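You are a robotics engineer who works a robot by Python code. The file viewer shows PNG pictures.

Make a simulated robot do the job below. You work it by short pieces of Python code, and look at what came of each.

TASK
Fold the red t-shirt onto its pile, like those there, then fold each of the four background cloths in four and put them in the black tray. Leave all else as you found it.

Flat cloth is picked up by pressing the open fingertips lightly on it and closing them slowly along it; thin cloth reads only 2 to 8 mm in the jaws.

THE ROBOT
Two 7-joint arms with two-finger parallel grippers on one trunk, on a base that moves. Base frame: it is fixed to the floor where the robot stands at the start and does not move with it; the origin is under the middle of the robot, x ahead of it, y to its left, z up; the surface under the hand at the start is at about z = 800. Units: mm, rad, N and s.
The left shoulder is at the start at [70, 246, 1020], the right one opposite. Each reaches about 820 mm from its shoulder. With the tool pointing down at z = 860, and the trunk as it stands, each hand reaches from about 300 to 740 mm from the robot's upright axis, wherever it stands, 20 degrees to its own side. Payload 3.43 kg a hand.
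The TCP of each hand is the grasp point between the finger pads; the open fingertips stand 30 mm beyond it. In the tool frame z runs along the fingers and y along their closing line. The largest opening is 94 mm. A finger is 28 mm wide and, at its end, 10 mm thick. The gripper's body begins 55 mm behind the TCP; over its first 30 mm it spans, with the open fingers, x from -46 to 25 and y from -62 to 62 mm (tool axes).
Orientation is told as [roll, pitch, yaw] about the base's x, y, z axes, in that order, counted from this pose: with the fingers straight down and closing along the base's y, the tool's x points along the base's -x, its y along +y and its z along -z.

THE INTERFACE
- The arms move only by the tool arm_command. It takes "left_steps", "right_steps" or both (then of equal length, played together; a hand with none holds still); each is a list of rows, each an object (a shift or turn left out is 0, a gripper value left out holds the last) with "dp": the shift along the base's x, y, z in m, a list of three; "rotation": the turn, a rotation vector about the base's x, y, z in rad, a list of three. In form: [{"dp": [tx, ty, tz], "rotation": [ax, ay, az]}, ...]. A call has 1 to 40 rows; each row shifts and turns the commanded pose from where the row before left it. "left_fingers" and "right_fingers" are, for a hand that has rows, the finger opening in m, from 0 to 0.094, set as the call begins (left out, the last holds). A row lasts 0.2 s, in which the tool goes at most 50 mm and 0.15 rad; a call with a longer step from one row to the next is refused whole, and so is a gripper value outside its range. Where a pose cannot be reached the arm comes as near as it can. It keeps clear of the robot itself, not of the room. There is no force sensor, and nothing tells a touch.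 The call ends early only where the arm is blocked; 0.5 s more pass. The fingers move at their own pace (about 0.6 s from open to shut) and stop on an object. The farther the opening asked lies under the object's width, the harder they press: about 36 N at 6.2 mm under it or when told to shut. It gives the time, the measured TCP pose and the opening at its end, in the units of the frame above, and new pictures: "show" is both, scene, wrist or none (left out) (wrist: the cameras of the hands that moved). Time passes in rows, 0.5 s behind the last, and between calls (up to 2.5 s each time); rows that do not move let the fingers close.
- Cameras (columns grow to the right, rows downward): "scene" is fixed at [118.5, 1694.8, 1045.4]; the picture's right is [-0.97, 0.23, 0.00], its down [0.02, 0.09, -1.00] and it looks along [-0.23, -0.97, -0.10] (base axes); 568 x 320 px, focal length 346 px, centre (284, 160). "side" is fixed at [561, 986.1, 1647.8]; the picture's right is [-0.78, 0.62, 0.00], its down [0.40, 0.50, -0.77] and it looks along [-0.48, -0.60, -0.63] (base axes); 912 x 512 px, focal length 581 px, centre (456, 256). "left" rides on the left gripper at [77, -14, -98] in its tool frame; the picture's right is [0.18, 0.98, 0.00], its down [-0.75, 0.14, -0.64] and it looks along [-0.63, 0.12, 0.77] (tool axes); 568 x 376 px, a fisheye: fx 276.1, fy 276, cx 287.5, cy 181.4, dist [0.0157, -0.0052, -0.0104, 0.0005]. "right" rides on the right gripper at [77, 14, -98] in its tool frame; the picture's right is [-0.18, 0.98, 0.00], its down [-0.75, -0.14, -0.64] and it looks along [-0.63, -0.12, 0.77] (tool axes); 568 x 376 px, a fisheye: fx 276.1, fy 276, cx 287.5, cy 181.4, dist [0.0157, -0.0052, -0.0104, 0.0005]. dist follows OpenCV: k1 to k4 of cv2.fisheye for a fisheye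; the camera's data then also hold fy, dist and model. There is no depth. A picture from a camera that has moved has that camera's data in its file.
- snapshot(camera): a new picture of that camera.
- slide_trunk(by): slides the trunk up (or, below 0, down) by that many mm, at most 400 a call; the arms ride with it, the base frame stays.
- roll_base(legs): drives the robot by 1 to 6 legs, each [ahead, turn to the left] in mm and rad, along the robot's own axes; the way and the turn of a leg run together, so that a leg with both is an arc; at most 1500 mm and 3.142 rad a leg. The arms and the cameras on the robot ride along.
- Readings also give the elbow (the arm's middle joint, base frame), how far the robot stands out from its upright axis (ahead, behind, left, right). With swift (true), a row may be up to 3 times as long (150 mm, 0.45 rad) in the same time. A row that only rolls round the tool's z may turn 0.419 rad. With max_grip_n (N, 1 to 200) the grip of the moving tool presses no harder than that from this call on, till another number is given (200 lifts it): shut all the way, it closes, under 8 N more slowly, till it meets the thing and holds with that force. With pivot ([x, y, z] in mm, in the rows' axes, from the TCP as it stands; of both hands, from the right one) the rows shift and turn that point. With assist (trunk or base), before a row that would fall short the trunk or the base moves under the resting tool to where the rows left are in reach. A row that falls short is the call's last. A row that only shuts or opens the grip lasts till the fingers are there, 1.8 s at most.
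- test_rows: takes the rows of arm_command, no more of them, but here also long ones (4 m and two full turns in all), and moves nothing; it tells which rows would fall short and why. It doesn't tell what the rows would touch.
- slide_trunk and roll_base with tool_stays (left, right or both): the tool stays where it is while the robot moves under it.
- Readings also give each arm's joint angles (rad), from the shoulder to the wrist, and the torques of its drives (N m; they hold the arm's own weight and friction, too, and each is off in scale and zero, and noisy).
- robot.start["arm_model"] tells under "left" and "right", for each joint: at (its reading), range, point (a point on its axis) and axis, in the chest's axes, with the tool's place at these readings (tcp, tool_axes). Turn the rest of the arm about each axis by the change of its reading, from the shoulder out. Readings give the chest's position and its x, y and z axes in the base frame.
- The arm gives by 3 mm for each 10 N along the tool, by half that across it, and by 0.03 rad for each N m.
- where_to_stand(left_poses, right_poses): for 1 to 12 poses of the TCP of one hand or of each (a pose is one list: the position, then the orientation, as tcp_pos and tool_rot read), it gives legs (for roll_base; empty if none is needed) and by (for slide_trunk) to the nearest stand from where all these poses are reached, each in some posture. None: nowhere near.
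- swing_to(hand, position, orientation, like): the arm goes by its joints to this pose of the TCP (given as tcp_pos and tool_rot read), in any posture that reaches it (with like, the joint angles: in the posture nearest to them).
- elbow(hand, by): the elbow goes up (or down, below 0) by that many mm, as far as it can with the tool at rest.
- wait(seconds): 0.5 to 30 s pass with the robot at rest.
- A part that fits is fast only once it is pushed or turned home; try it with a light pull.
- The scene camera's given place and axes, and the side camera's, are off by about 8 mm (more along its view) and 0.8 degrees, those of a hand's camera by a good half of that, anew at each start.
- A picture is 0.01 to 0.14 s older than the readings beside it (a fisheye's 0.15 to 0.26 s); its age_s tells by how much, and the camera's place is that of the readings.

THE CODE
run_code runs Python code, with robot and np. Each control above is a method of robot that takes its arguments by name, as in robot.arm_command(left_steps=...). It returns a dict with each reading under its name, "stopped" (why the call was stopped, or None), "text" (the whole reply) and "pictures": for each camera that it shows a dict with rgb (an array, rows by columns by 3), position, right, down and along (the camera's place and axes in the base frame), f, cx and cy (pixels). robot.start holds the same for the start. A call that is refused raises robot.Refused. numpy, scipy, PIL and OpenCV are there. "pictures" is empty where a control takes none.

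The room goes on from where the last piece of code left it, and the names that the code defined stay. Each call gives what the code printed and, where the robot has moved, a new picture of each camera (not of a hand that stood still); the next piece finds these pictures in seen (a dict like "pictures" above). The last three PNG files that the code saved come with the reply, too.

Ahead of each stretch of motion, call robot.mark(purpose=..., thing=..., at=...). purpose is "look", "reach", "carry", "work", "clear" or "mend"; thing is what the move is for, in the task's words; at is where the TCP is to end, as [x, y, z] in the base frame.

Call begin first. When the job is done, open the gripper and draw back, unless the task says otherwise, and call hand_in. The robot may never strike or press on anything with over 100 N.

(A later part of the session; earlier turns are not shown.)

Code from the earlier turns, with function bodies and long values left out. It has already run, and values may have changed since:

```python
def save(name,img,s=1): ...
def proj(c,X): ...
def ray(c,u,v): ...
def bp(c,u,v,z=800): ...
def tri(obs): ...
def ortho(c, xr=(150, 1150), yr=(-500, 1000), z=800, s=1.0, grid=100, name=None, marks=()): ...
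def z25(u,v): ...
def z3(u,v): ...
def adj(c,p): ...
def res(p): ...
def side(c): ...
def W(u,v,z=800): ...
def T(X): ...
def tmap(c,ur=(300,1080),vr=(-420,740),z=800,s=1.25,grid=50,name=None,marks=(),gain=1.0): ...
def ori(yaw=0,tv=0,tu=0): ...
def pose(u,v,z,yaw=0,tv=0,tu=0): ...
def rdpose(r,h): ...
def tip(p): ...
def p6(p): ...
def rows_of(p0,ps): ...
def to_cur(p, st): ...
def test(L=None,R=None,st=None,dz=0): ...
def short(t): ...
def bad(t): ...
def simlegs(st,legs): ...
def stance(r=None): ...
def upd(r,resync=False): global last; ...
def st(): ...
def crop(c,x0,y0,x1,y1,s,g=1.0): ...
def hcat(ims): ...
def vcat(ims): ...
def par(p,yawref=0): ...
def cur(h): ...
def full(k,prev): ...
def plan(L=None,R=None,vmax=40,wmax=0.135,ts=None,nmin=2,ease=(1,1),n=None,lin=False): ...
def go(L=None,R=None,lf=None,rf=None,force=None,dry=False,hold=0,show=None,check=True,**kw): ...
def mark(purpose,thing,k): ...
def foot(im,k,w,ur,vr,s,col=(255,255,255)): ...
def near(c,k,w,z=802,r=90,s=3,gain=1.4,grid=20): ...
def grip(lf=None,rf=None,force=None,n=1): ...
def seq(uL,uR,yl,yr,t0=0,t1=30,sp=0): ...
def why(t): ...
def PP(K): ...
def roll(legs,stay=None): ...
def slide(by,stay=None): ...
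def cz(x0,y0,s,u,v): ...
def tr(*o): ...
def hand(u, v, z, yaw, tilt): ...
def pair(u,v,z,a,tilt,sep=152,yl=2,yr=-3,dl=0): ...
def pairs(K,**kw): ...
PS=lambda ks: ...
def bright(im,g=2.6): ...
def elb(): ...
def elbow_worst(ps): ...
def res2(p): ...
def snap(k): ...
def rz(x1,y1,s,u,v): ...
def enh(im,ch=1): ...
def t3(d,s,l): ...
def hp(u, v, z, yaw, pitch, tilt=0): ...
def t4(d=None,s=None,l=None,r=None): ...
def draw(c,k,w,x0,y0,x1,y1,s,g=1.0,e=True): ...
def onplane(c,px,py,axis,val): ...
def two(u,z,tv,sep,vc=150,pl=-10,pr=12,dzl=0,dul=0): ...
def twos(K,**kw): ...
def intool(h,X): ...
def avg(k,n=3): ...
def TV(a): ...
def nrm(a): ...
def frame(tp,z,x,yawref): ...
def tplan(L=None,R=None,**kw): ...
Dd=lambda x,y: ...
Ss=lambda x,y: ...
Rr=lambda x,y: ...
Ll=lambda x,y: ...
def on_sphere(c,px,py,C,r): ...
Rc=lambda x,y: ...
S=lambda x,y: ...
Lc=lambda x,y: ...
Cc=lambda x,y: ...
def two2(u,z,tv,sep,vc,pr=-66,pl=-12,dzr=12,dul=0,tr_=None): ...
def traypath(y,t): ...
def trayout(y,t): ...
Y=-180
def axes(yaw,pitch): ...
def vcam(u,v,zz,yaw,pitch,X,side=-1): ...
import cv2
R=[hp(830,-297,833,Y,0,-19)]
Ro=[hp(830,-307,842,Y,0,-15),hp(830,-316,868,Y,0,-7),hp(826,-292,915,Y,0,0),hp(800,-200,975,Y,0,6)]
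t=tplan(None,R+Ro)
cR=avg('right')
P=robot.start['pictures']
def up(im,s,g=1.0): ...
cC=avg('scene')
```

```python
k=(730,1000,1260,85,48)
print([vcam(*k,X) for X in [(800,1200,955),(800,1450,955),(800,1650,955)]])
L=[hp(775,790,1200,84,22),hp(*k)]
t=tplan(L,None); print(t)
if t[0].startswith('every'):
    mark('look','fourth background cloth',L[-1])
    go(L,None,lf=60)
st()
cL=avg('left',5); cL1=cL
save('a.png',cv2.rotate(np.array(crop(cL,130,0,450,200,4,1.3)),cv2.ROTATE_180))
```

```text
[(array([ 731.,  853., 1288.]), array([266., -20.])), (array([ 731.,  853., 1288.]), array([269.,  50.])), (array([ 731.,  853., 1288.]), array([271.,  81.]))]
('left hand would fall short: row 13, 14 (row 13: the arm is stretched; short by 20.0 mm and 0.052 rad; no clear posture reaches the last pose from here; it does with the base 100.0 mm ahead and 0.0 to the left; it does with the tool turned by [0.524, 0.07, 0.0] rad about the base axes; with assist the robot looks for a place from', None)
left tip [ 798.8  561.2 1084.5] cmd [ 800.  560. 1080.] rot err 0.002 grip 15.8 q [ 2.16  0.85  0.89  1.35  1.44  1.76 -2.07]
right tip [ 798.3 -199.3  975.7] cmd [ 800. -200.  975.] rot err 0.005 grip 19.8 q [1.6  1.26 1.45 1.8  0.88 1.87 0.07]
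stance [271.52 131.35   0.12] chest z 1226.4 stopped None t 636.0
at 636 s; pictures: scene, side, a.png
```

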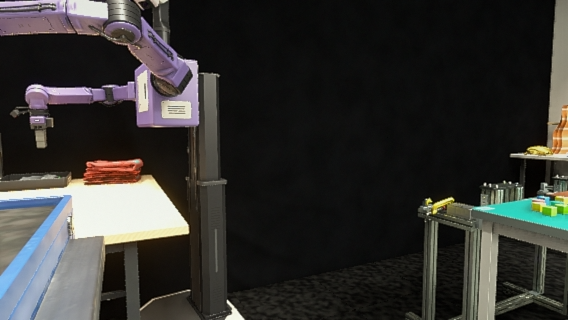

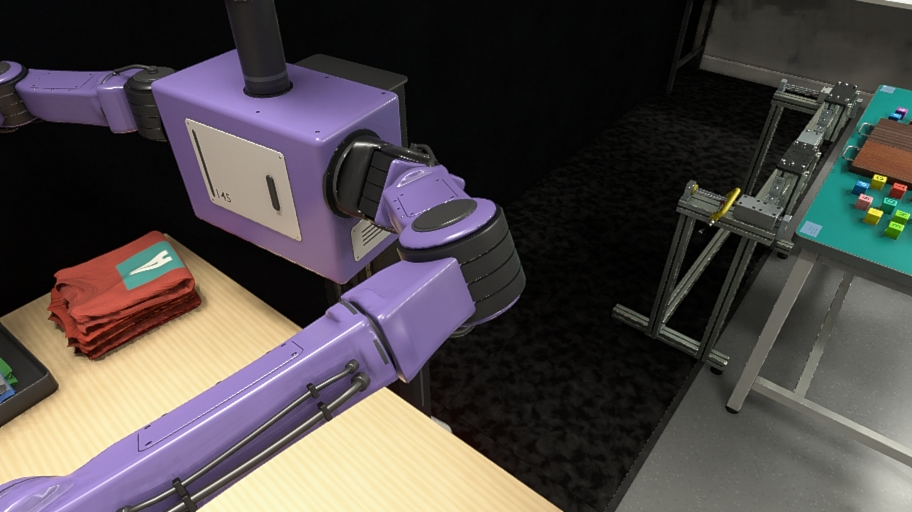

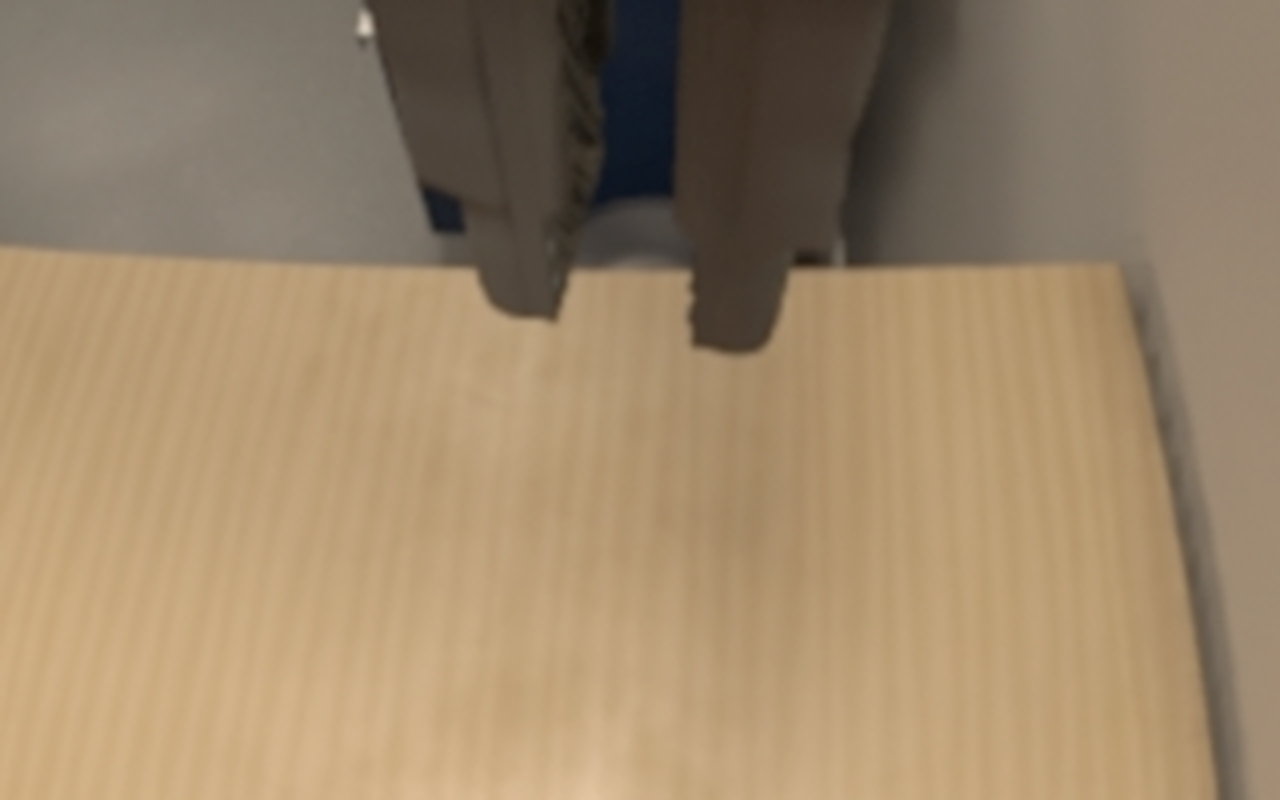

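```python
for k in [(690,960,1240,80,42),(680,930,1240,80,40),(660,930,1220,78,40)]:
    L=[hp(760,770,1180,82,20),hp(*k)]
    t=tplan(L,None); print(k,t[0][:50],[vcam(*k,X)[1] for X in [(800,1200,955),(800,1450,955),(800,1650,955)]])
    if t[0].startswith('every'): break
if t[0].startswith('every'):
    mark('look','fourth background cloth',L[-1])
    go(L,None,lf=70)
st()
cL=avg('left',5); cL1=cL
save('a.png',cv2.rotate(np.array(crop(cL,130,0,450,200,4,1.3)),cv2.ROTATE_180))
```

```text
(690, 960, 1240, 80, 42) every row is in reach [array([251.,  26.]), array([266.,  88.]), array([273., 117.])]
left tip [ 690.3  959.5 1243.2] cmd [ 690.  960. 1240.] rot err 0.009 grip 70.2 q [ 2.57  1.07  0.52  0.92  0.94  1.53 -2.63]
right tip [ 798.1 -199.4  976.9] cmd [ 800. -200.  975.] rot err 0.005 grip 19.8 q [1.6  1.26 1.45 1.8  0.88 1.87 0.07]
stance [271.52 131.35   0.12] chest z 1226.4 stopped None t 639.7
at 640 s; pictures: scene, left, side, a.png
```

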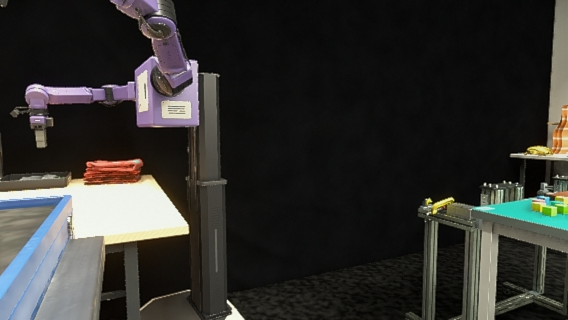

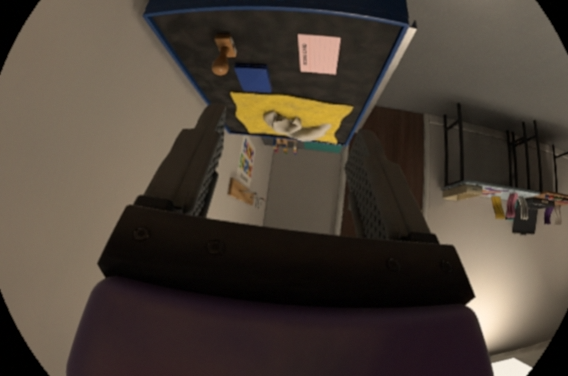

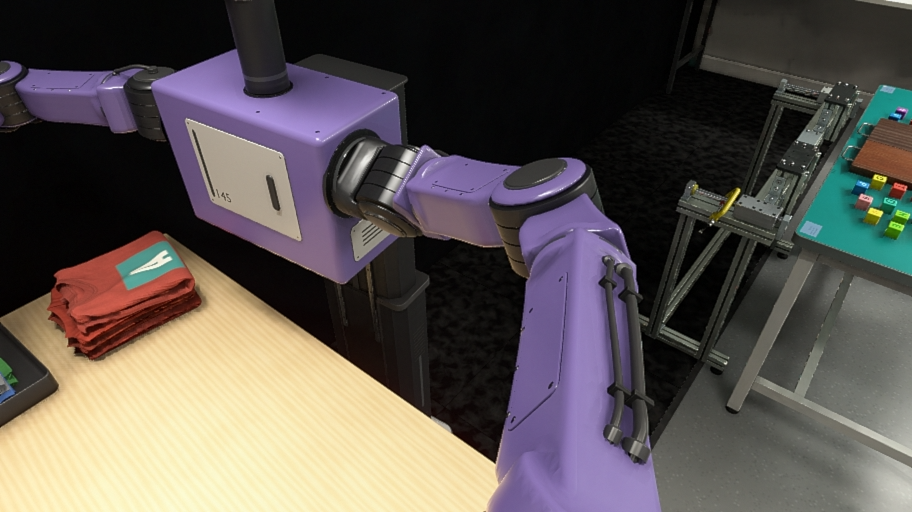

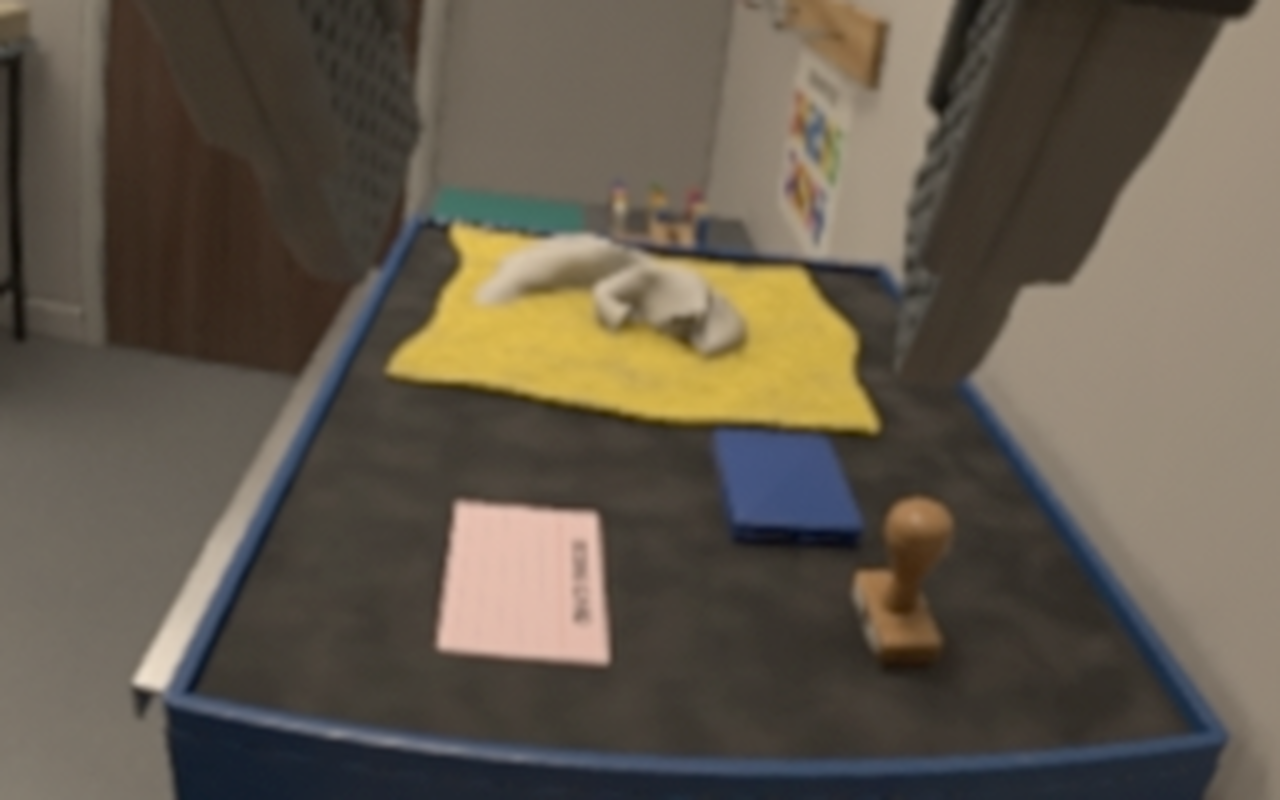

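```python
cL=avg('left',12); cL1=cL
save('a.png',cv2.rotate(np.array(crop(cL,222,80,362,155,11,1.35)),cv2.ROTATE_180))
cC=avg('scene')
# cabinet corner nearest the table and the robot
c0=tr((cL,(408,25)),(cC,(71.5,196))); print(c0)
zt=c0[0][2]-8
for p in [(230,93),(353,107),(336,143),(248,134),(330,125),(264,115),(272,111)]:
    print(p,np.round(onplane(cL,*p,2,zt)))
```

```text
(array([ 543.2, 1140.8,  967.4]), array([1.5, 1.5]))
(230, 93) [ 906. 1484.  959.]
(353, 107) [ 570. 1498.  959.]
(336, 143) [ 573. 1838.  959.]
(248, 134) [ 920. 1844.  959.]
(330, 125) [ 616. 1655.  959.]
(264, 115) [ 828. 1628.  959.]
(272, 111) [ 799. 1590.  959.]
at 640 s; pictures: a.png
```

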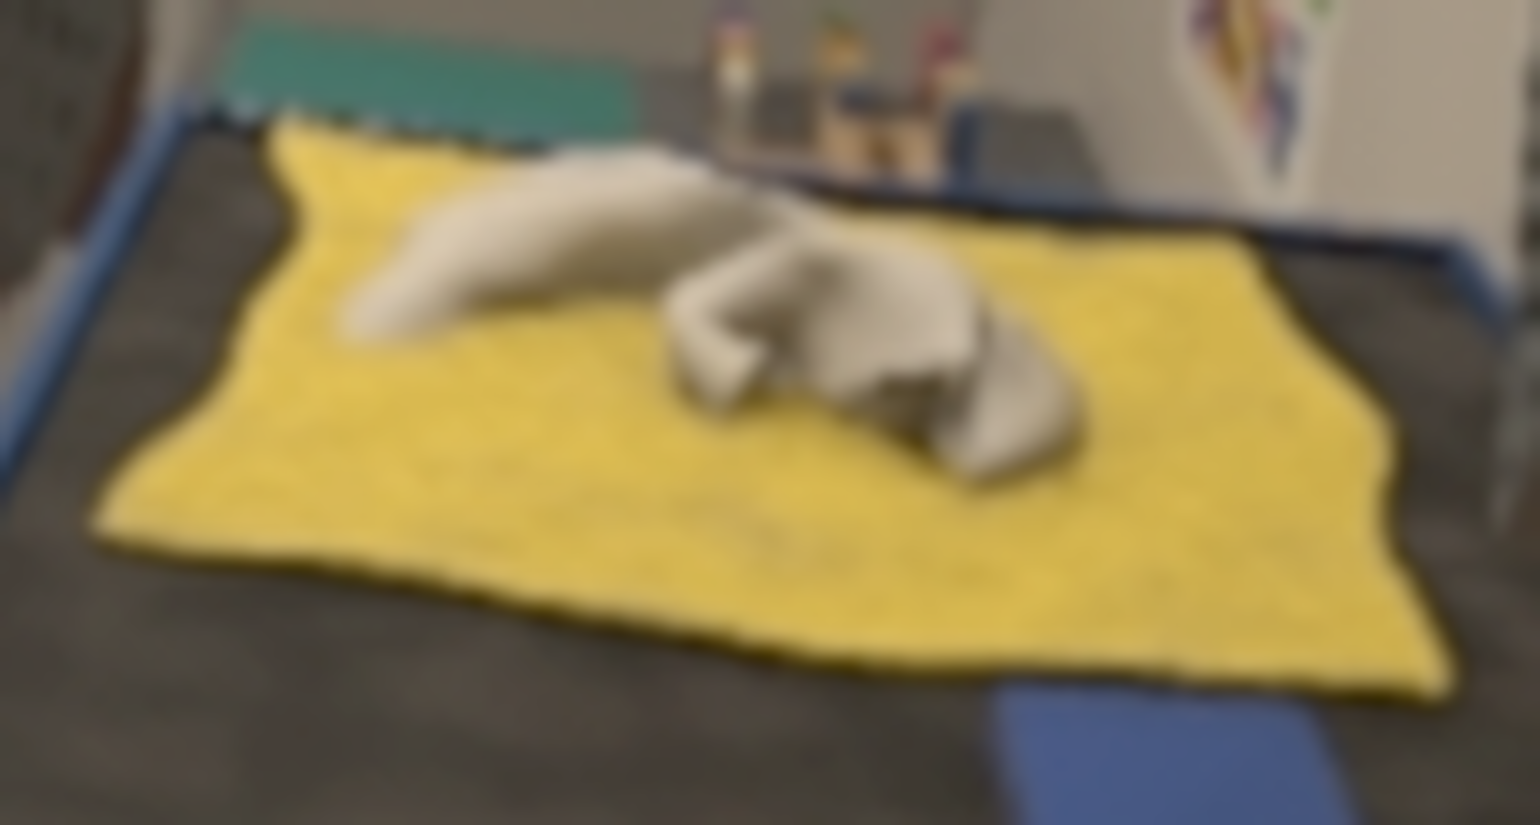

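```python
for k in [(230,720,770,128,-58),(220,730,790,130,-58)]:
    L=[hp(480,880,1150,98,5),hp(260,800,980,118,-35),hp(*k)]
    t=tplan(L,None); print(k,t[0][:120])
    print([vcam(*k,X)[1] for X in [(400,700,0),(1000,700,0),(1000,150,0),(1000,-400,0),(650,-400,0),(650,300,0)]], vcam(*k,(0,0,0))[0])
```

```text
(230, 720, 770, 128, -58) left hand would fall short: row 10, 11, 12, 13, 14, 15, 16, 17, 19, 21, 22, 23 (row 10: joint 1, 7 at its end (1 is at t
[array([220., 204.]), array([127.,  99.]), array([227.,  32.]), array([304.,  -5.]), array([352.,  28.]), array([254.,  91.])] [199. 782. 903.]
(220, 730, 790, 130, -58) left hand would fall short: row 10, 11, 12, 13, 14, 15, 16, 17, 18, 20, 21, 22 (row 10: joint 1, 7 at its end (1 is at t
[array([222., 201.]), array([135.,  95.]), array([235.,  33.]), array([311.,  -2.]), array([358.,  32.]), array([259.,  92.])] [187. 791. 923.]
at 640 s; pictures: scene, side
```

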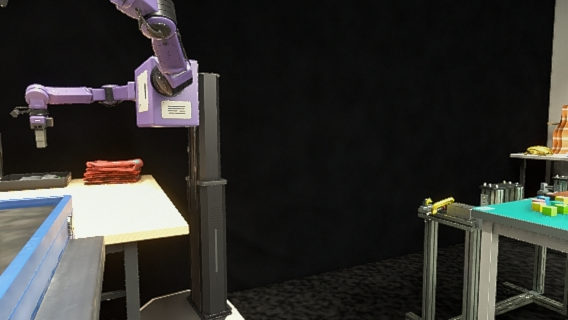

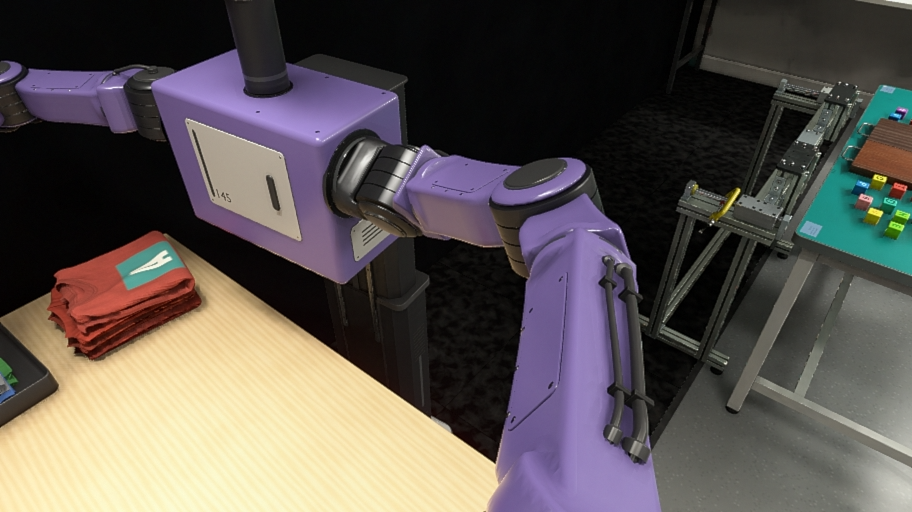

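```python
def axes3(yaw,pitch,tilt):
    x,y,z=axes(yaw,pitch); t=np.radians(tilt)
    f=np.array([np.cos(np.radians(yaw)),np.sin(np.radians(yaw)),0])
    from scipy.spatial.transform import Rotation as Ro_
    Q=Ro_.from_rotvec(f*t).as_matrix()
    return Q@x,Q@y,Q@z
print(np.round(axes3(0,0,22)[2],2), hp(0,0,0,0,0,22))
G=np.array([(u,v,0) for u in range(360,1021,60) for v in range(-400,715,80)],float)
def cover(k):
    x,y,z=axes3(k[3],k[4],k[5]); Rm=np.array([x,y,z]).T
    C=np.array(k[:3])-30*z+Rm@np.array([77,-14,-98])
    al=Rm@np.array([-0.63,0.12,0.77]); rt=Rm@np.array([0.18,0.98,0]); dn=Rm@np.array([-0.75,0.14,-0.64])
    d=G-C; a,b,c=d@rt,d@dn,d@al; h=np.hypot(a,b); r=276*np.arctan2(h,c)
    px,py=287.5+r*a/h,181.4+r*b/h
    ok=(px>5)&(px<563)&(py>3)&(py<205)&(r<275)
    ok&=~((py>105)&(((px>160)&(px<235))|((px>345)&(px<420))))
    for zz in (800,755):
        if C[2]>zz:
            s=(C[2]-zz)/C[2]; P_=C+s*d
            ok&=~((P_[:,0]>335)&(P_[:,1]<714))
    return ok.mean(),np.round(C)
res=[]
for u in (380,450,520):
  for v in (800,840,880):
    for z in (700,740,780):
      for yaw in (150,180,210,240,270,300):
        for p in (-20,0,20,35):
          for t in (-30,0,30):
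            k=(u,v,z,yaw,p,t); res.append((cover(k)[0],k))
res.sort(key=lambda r:-r[0]); 
for r in res[:8]: print(r)
for yaw in (150,180,210,240):
    print([r for r in res if r[1][3]==yaw][:2])
```

```text
[ 0.    0.37 -0.93] (np.float64(0.0), np.float64(0.0), np.float64(0.0), np.float64(0.0), np.float64(0.0), np.float64(22.0))
(np.float64(0.875), (380, 880, 740, 210, 0, 0))
(np.float64(0.8511904761904762), (380, 840, 740, 210, 0, 0))
(np.float64(0.8511904761904762), (450, 880, 740, 210, 0, 0))
(np.float64(0.8511904761904762), (520, 880, 780, 300, 20, 30))
(np.float64(0.8452380952380952), (380, 880, 700, 210, 0, 0))
(np.float64(0.8452380952380952), (380, 880, 780, 240, 0, 30))
(np.float64(0.8452380952380952), (520, 880, 740, 270, 20, 0))
(np.float64(0.8452380952380952), (520, 880, 740, 300, 20, 30))
[(np.float64(0.38095238095238093), (520, 840, 700, 150, -20, 0)), (np.float64(0.375), (520, 880, 700, 150, -20, 0))]
[(np.float64(0.8095238095238095), (520, 840, 700, 180, -20, 0)), (np.float64(0.8035714285714286), (520, 880, 700, 180, -20, 0))]
[(np.float64(0.875), (380, 880, 740, 210, 0, 0)), (np.float64(0.8511904761904762), (380, 840, 740, 210, 0, 0))]
[(np.float64(0.8452380952380952), (380, 880, 780, 240, 0, 30)), (np.float64(0.8392857142857143), (380, 800, 780, 240, 0, 30))]
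at 640 s; pictures: none, as the robot has not moved
```

```python
L=[hp(560,910,1130,128,18),hp(430,870,920,185,0),hp(400,860,745,208,0)]
t=tplan(L,None); print(t, cover((400,860,745,208,0,0)))
if t[0].startswith('every'):
    mark('look','fourth background cloth (floor under the table)',L[-1])
    go(L,None)
    st(); elb()
    cL=avg('left',10); cL2=cL
    g=np.clip(255*(cL['rgb']/255.0)**0.5,0,255).astype(np.uint8)
    save('a.png',cv2.rotate(cv2.resize(g,None,fx=2.6,fy=2.6,interpolation=cv2.INTER_CUBIC),cv2.ROTATE_180))
```

```text
('every row is in reach', None) (np.float64(0.8511904761904762), array([461., 909., 873.]))
left tip [399.7 859.4 749.2] cmd [400. 860. 745.] rot err 0.007 grip 70.2 q [ 2.62  2.33  0.68  1.2   0.47  1.63 -0.88]
right tip [ 798.2 -199.5  976.9] cmd [ 800. -200.  975.] rot err 0.005 grip 19.8 q [1.6  1.26 1.45 1.8  0.88 1.87 0.07]
stance [271.52 131.35   0.12] chest z 1226.7 stopped None t 644.7
elbows [ 214.  598. 1054.] [ 518. -355. 1224.]
at 645 s; pictures: scene, left, side, a.png
```

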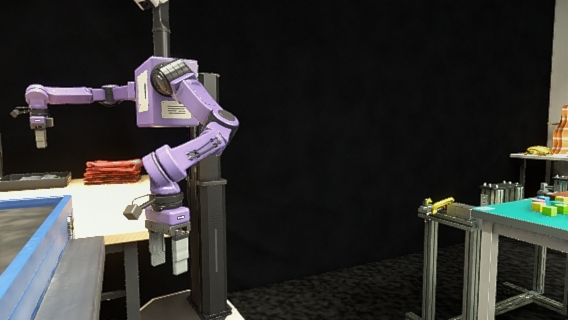

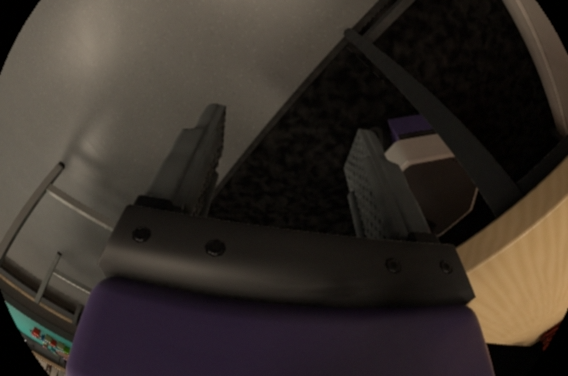

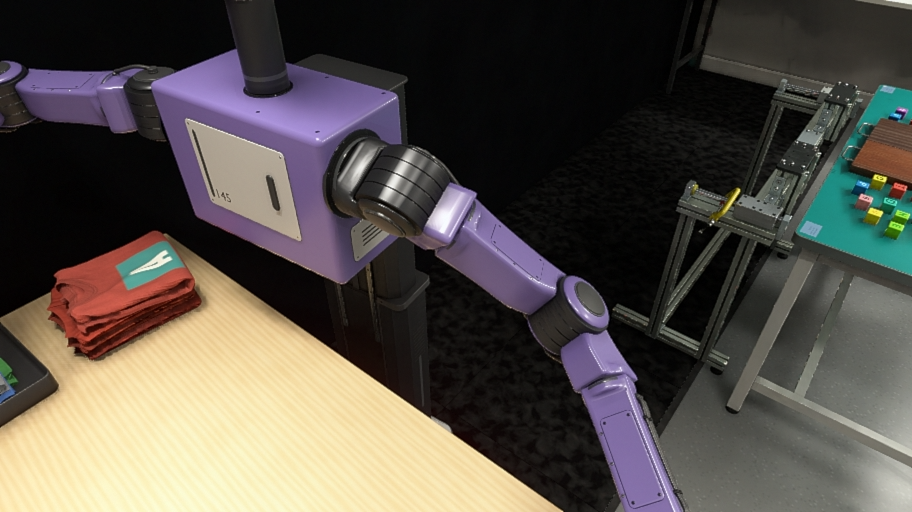

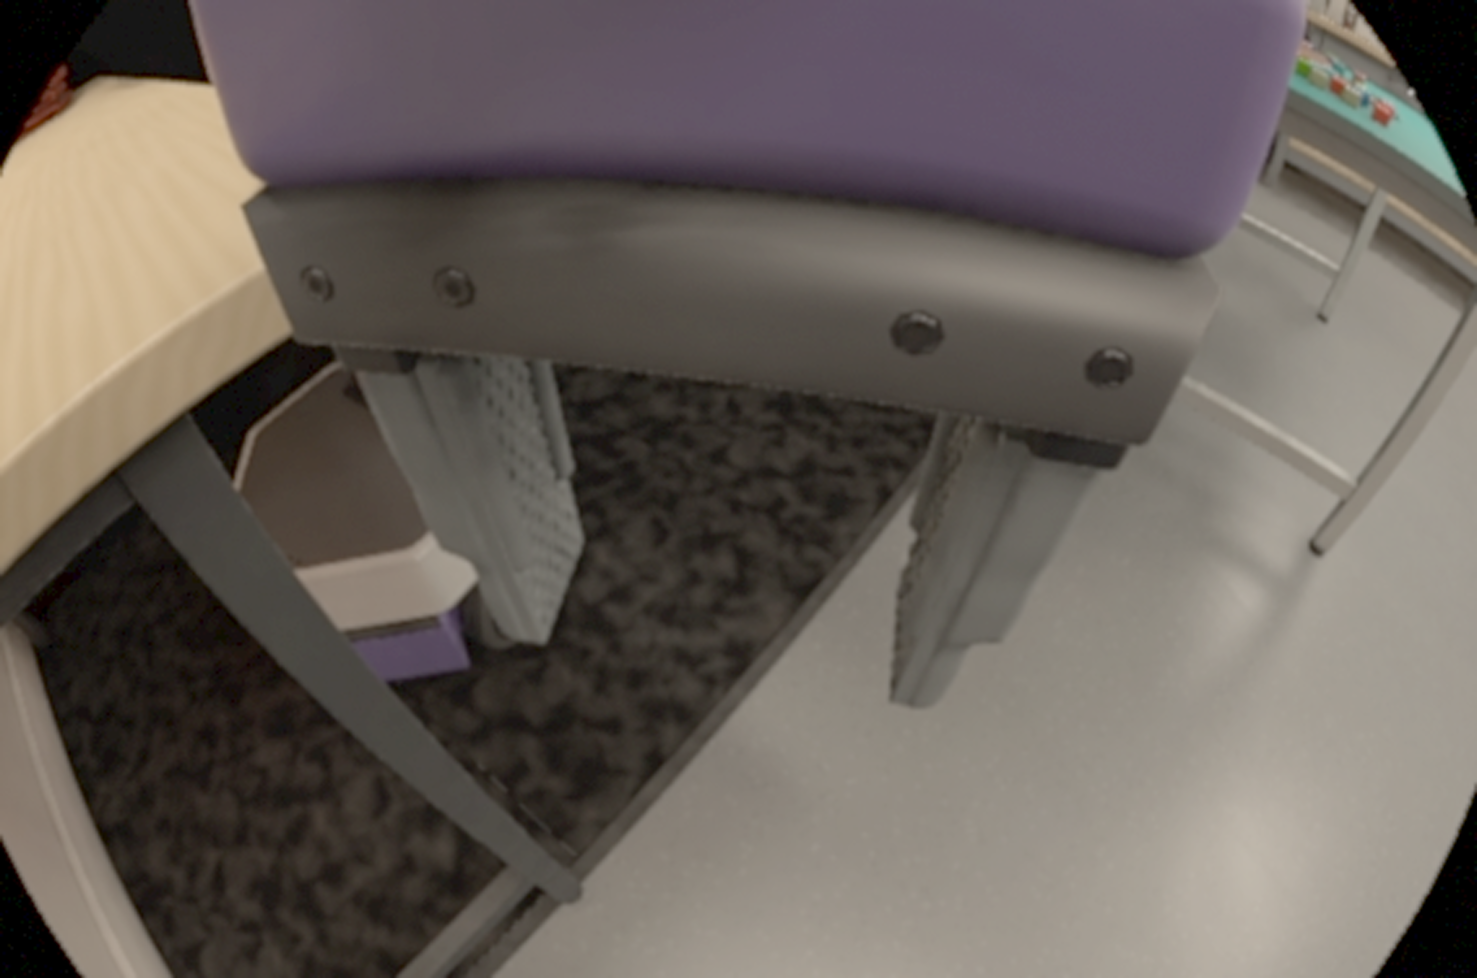

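```python
c=dict(cL); c['rgb']=np.clip(255*(cL['rgb']/255.0)**0.45,0,255).astype(np.uint8)
save('a.png',tmap(c,ur=(0,1200),vr=(-600,1300),z=0,s=0.75,grid=100))
save('b.png',cv2.rotate(np.array(crop(c,440,0,568,220,5,1.3)),cv2.ROTATE_90_COUNTERCLOCKWISE))
```

```text
at 645 s; pictures: a.png, b.png
```

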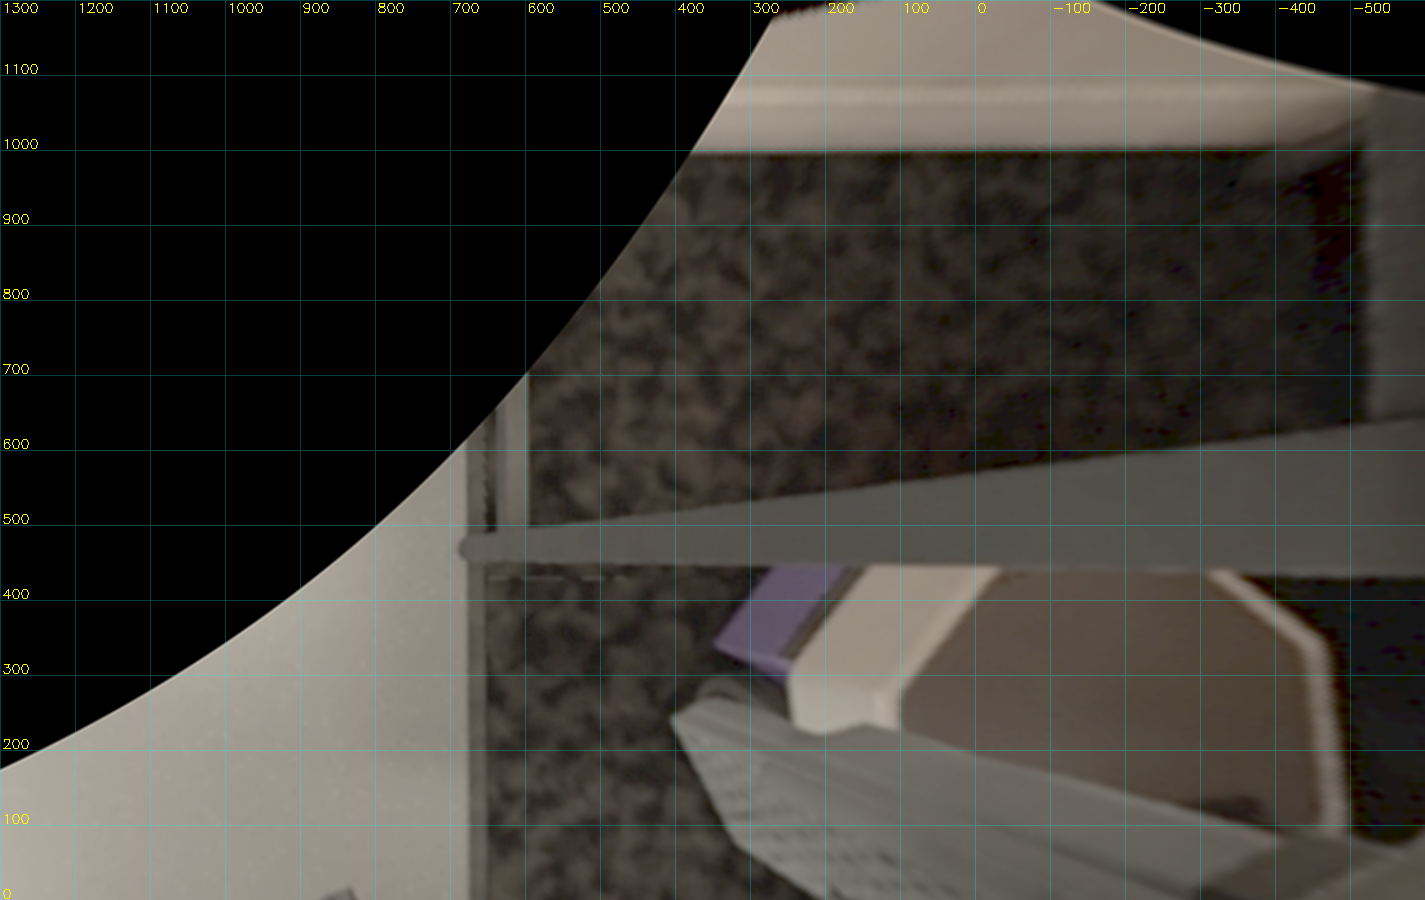

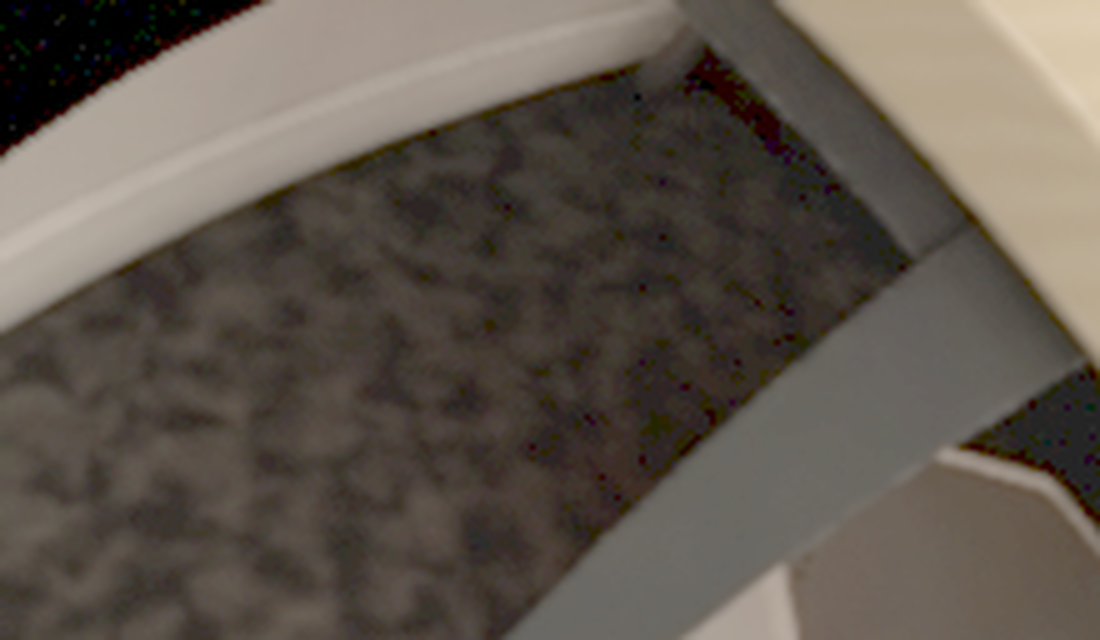

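```python
G0=G.copy()
G=np.array([(u,v,0) for u in range(560,1001,40) for v in range(380,1140,50)],float)
best=sorted([(cover(k)[0],k) for k in [(u,v,z,y,p,0) for u in (420,480,540) for v in (860,900) for z in (760,800,840) for y in (290,305,320,335,350) for p in (0,10,20)]],key=lambda r:-r[0])
for b in best[:6]: print(b, tplan([hp(*b[1])],None)[0][:40])
```

```text
(np.float64(0.9427083333333334), (420, 860, 840, 350, 10, 0)) every row is in reach
(np.float64(0.9375), (420, 860, 800, 320, 10, 0)) every row is in reach
(np.float64(0.9375), (420, 860, 840, 320, 10, 0)) every row is in reach
(np.float64(0.9375), (420, 900, 840, 320, 10, 0)) every row is in reach
(np.float64(0.9375), (420, 900, 840, 350, 10, 0)) every row is in reach
(np.float64(0.9322916666666666), (420, 900, 800, 320, 10, 0)) every row is in reach
at 645 s; pictures: scene, side
```

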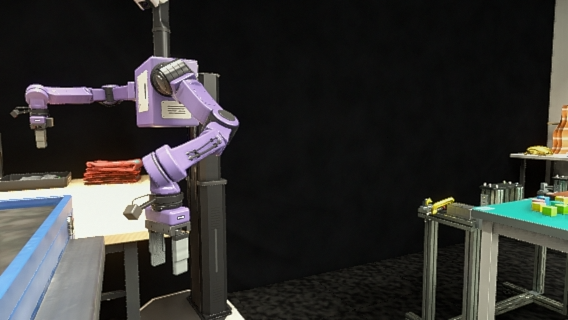

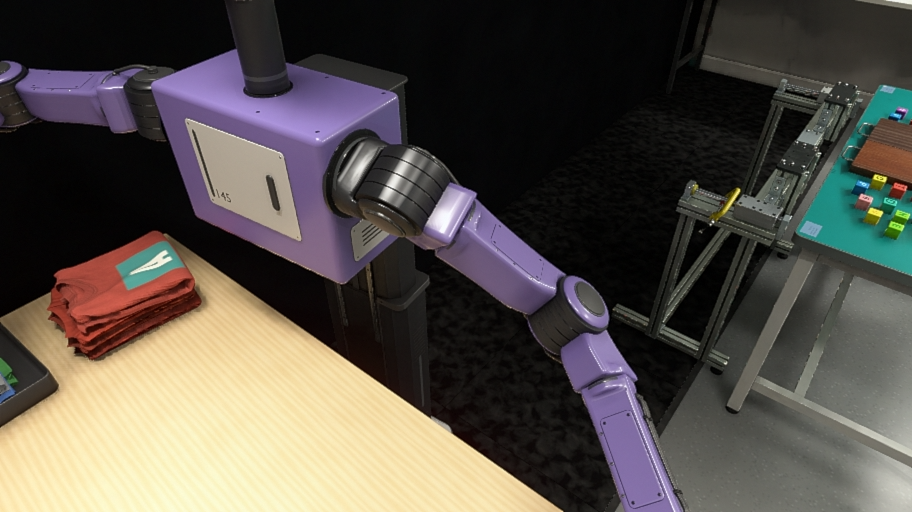

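```python
L=[hp(420,860,840,320,10)]
mark('look','fourth background cloth (floor by the wall)',L[-1])
go(L,None)
st()
cL=avg('left',10); cL3=cL
g=np.clip(255*(cL['rgb']/255.0)**0.55,0,255).astype(np.uint8)
save('a.png',cv2.rotate(cv2.resize(g,None,fx=2.6,fy=2.6,interpolation=cv2.INTER_CUBIC),cv2.ROTATE_180))
```

```text
left tip [419.3 859.3 845.5] cmd [420. 860. 840.] rot err 0.004 grip 70.2 q [2.61 2.32 0.93 1.31 0.42 1.98 0.88]
right tip [ 798.1 -199.6  976.6] cmd [ 800. -200.  975.] rot err 0.005 grip 19.8 q [1.59 1.26 1.45 1.79 0.88 1.87 0.07]
stance [271.52 131.35   0.12] chest z 1229.1 stopped None t 648.5
at 648 s; pictures: scene, left, side, a.png
```

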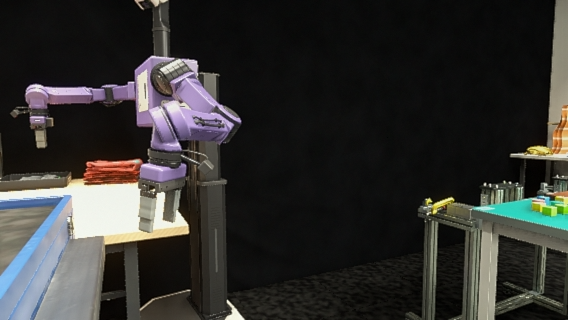

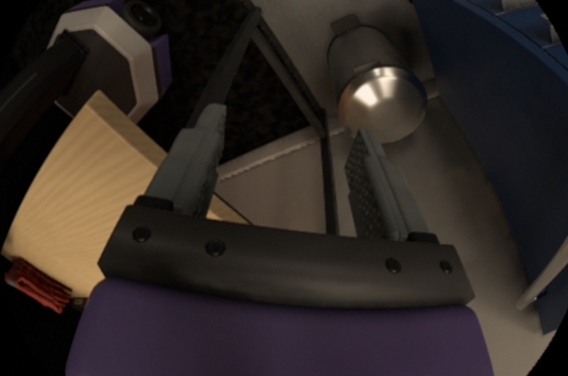

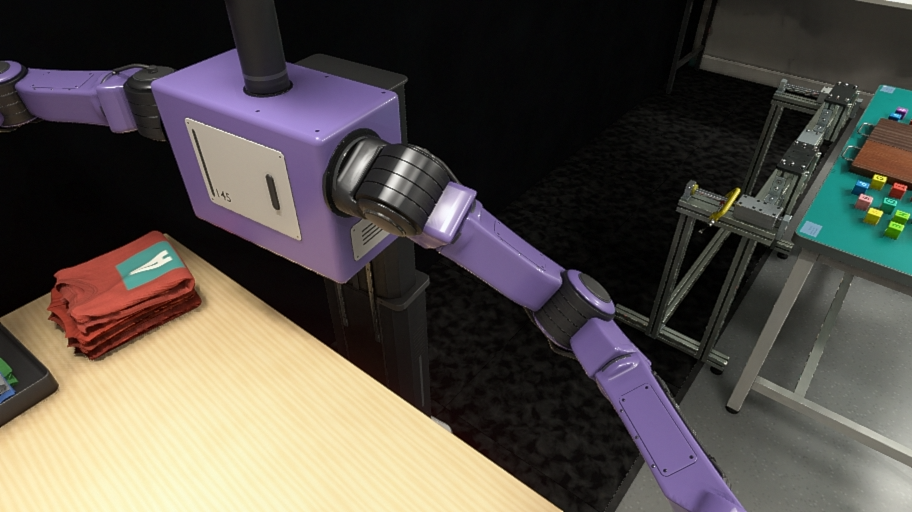

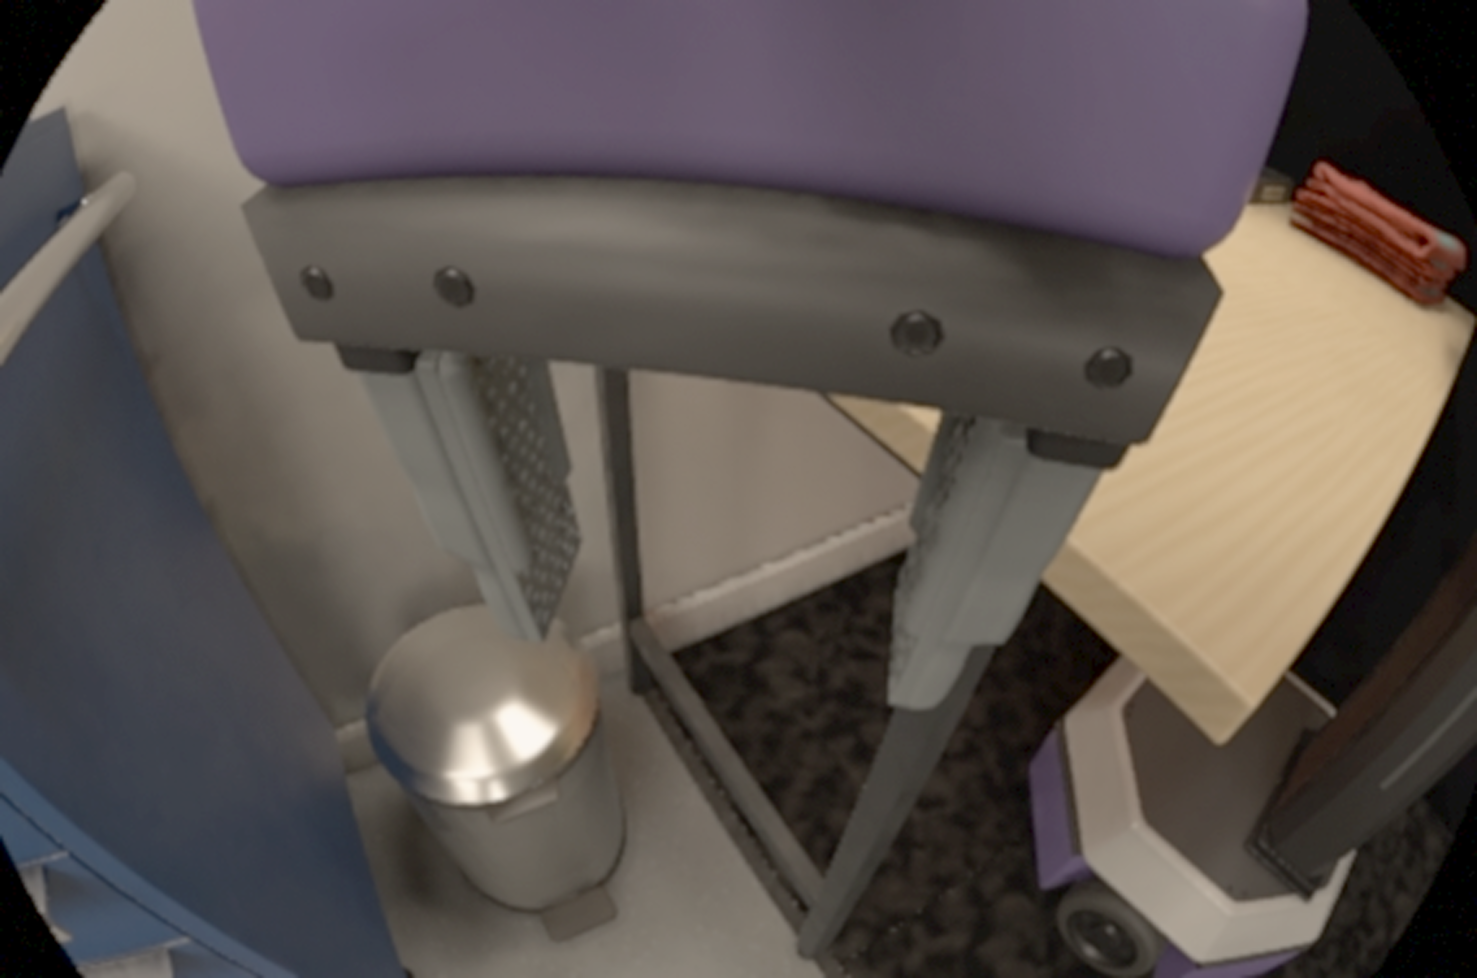

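```python
names=[]
def walk(n,o,depth=0):
    if isinstance(o,dict):
        if 'rgb' in o and 'position' in o: names.append((n,o)); return
        if depth<3:
            for k,v in list(o.items()): walk(n+'.'+str(k),v,depth+1)
    elif isinstance(o,(list,tuple)) and depth<2 and len(o)<60:
        for i,v in enumerate(o): walk(n+'[%d]'%i,v,depth+1)
for n,o in list(globals().items()):
    if not n.startswith('_') and n not in ('names','res','best'): walk(n,o)
seen_ids=set(); pics=[]
for n,o in names:
    if id(o['rgb']) in seen_ids: continue
    seen_ids.add(id(o['rgb'])); pics.append((n,o))
print(len(pics)); print([(n,o['rgb'].shape[1]) for n,o in pics])
import os,glob
print(os.getcwd(), sorted(glob.glob('*.png'))[:80])
```

```text
40
[('seen.scene', 568), ('seen.right', 568), ('seen.left', 568), ('seen.side', 912), ('P.scene', 568), ('P.right', 568), ('P.left', 568), ('P.side', 912), ('c', 568), ('PH0.left', 568), ('PH0.right', 568), ('PH1.left', 568), ('PH1.right', 568), ('r_', 568), ('s_', 912), ('d[0]', 568), ('lA', 568), ('sA', 912), ('l2', 568), ('l1', 568), ('sd', 912), ('sc', 568), ('l0', 568), ('cs', 568), ('cd', 912), ('cr', 568), ('cl', 568), ('crA', 568), ('c2', 568), ('c3', 568), ('cs0', 568), ('cr0', 568), ('cs1', 568), ('cL', 568), ('cS', 912), ('cC', 568), ('cR', 568), ('cR0', 568), ('cL1', 568), ('cL2', 568)]
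/workdir/runs/start0 ['a.png', 'b.png', 'c.png']
at 648 s; pictures: none, as the robot has not moved
```

```python
ims=[]
for n,o in pics:
    if n in ('PH0.left','PH0.right','PH1.left','PH1.right','r_','lA','l2','l1','l0','cr','cl','crA'):
        im=np.clip(o['rgb']*(1.3 if 'l' in n[-5:] else 1.0),0,255).astype(np.uint8).copy()
        cv2.putText(im,n,(5,370),0,0.7,(255,255,0),2); ims.append(im)
rows=[np.hstack(ims[i:i+3]) for i in range(0,len(ims)-len(ims)%3,3)]
save('a.png',np.vstack(rows))
```

```text
at 648 s; pictures: a.png
```

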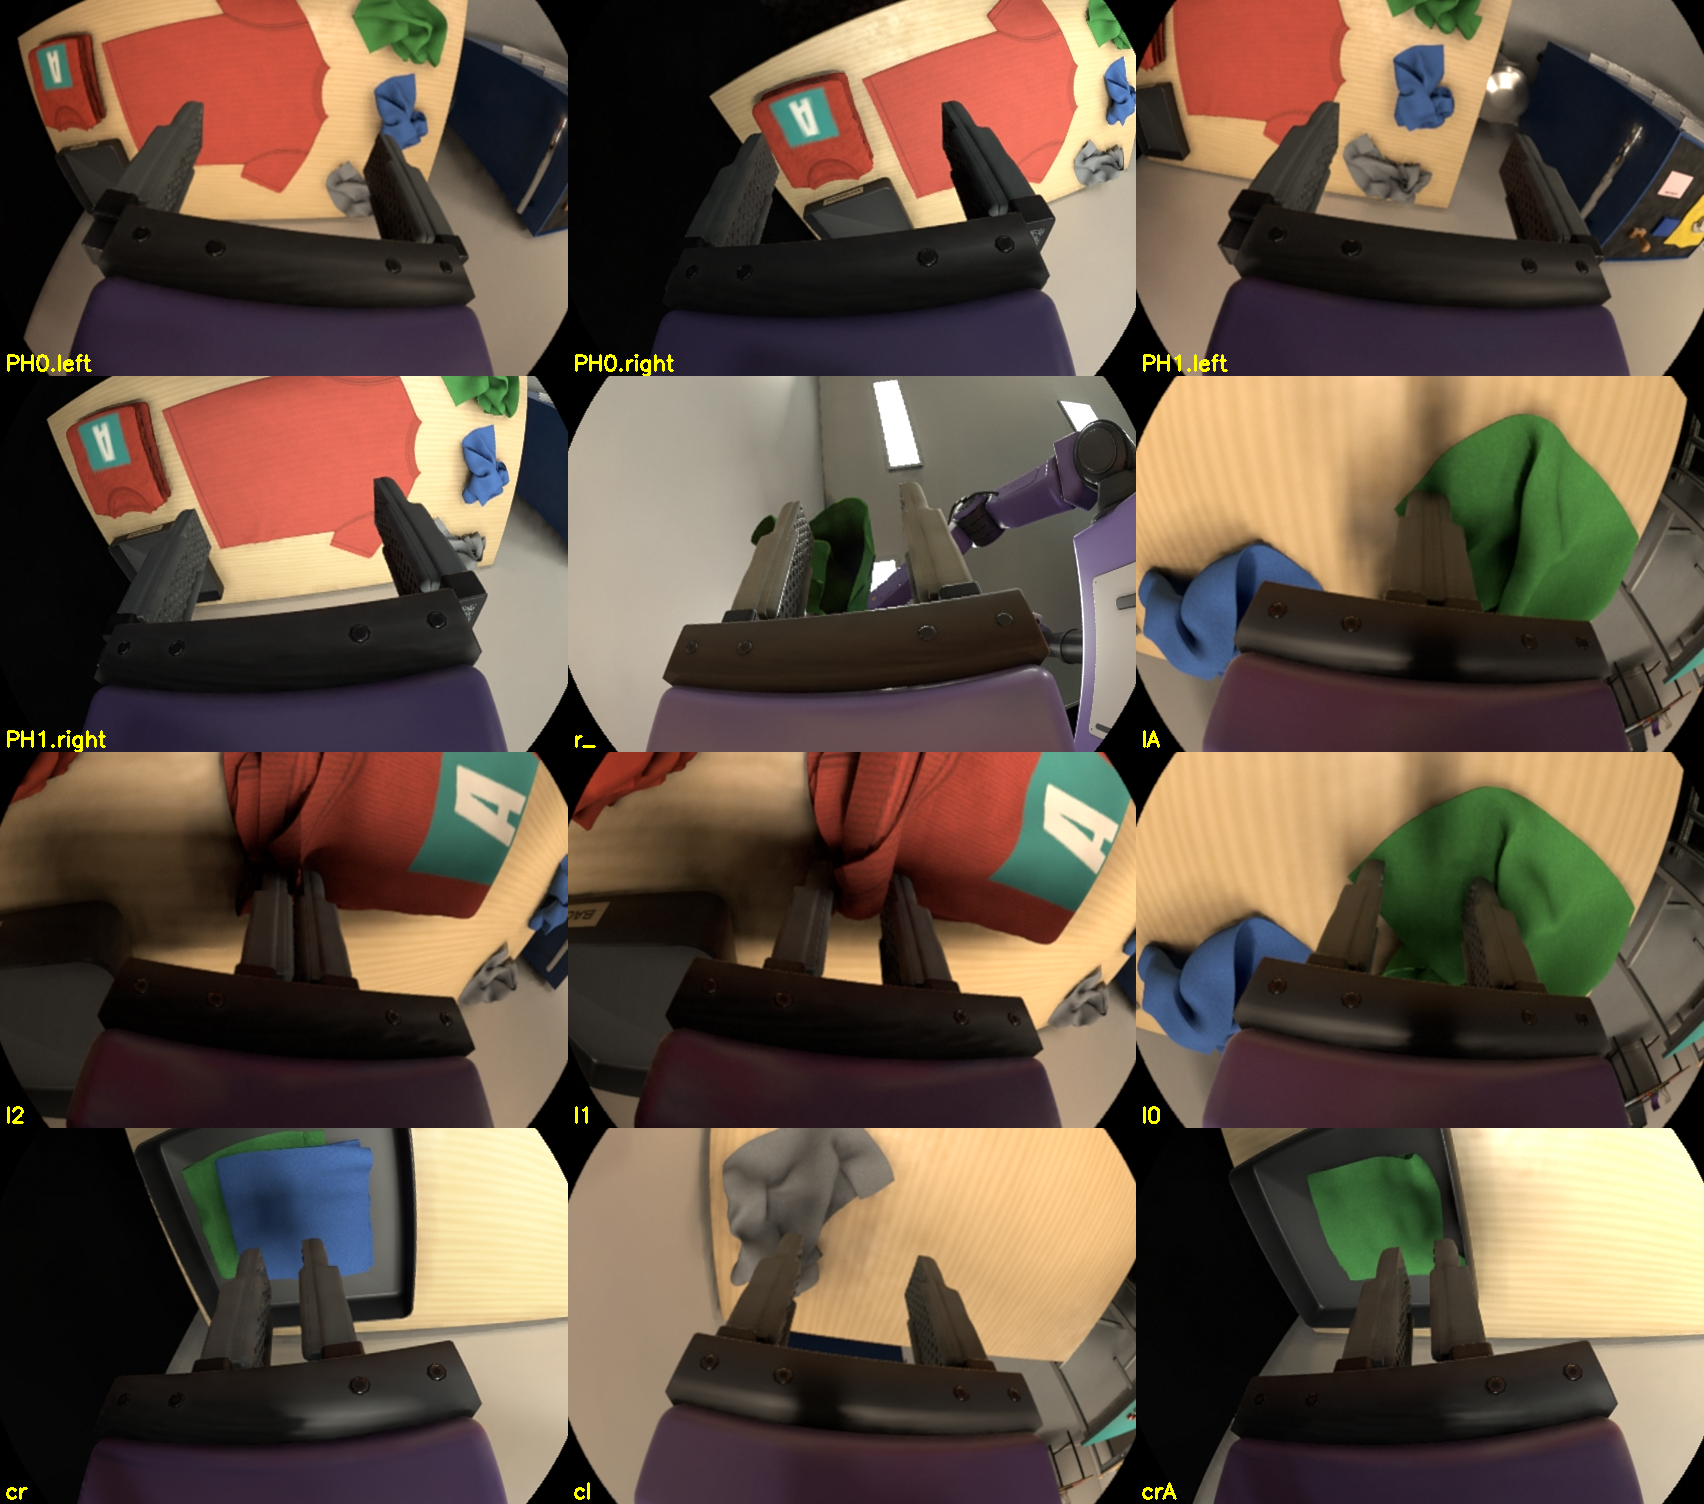

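```python
cC=avg('scene',12); cS=avg('side',8)
save('a.png',crop(cC,488,100,568,230,9,1.0))
save('b.png',crop(cS,660,0,912,300,4,1.1))
c=dict(cC); c['rgb']=np.clip(255*(cC['rgb']/255.0)**0.45,0,255).astype(np.uint8)
save('c.png',crop(c,0,0,568,320,2.5,1.0))
```

```text
at 648 s; pictures: a.png, b.png, c.png
```

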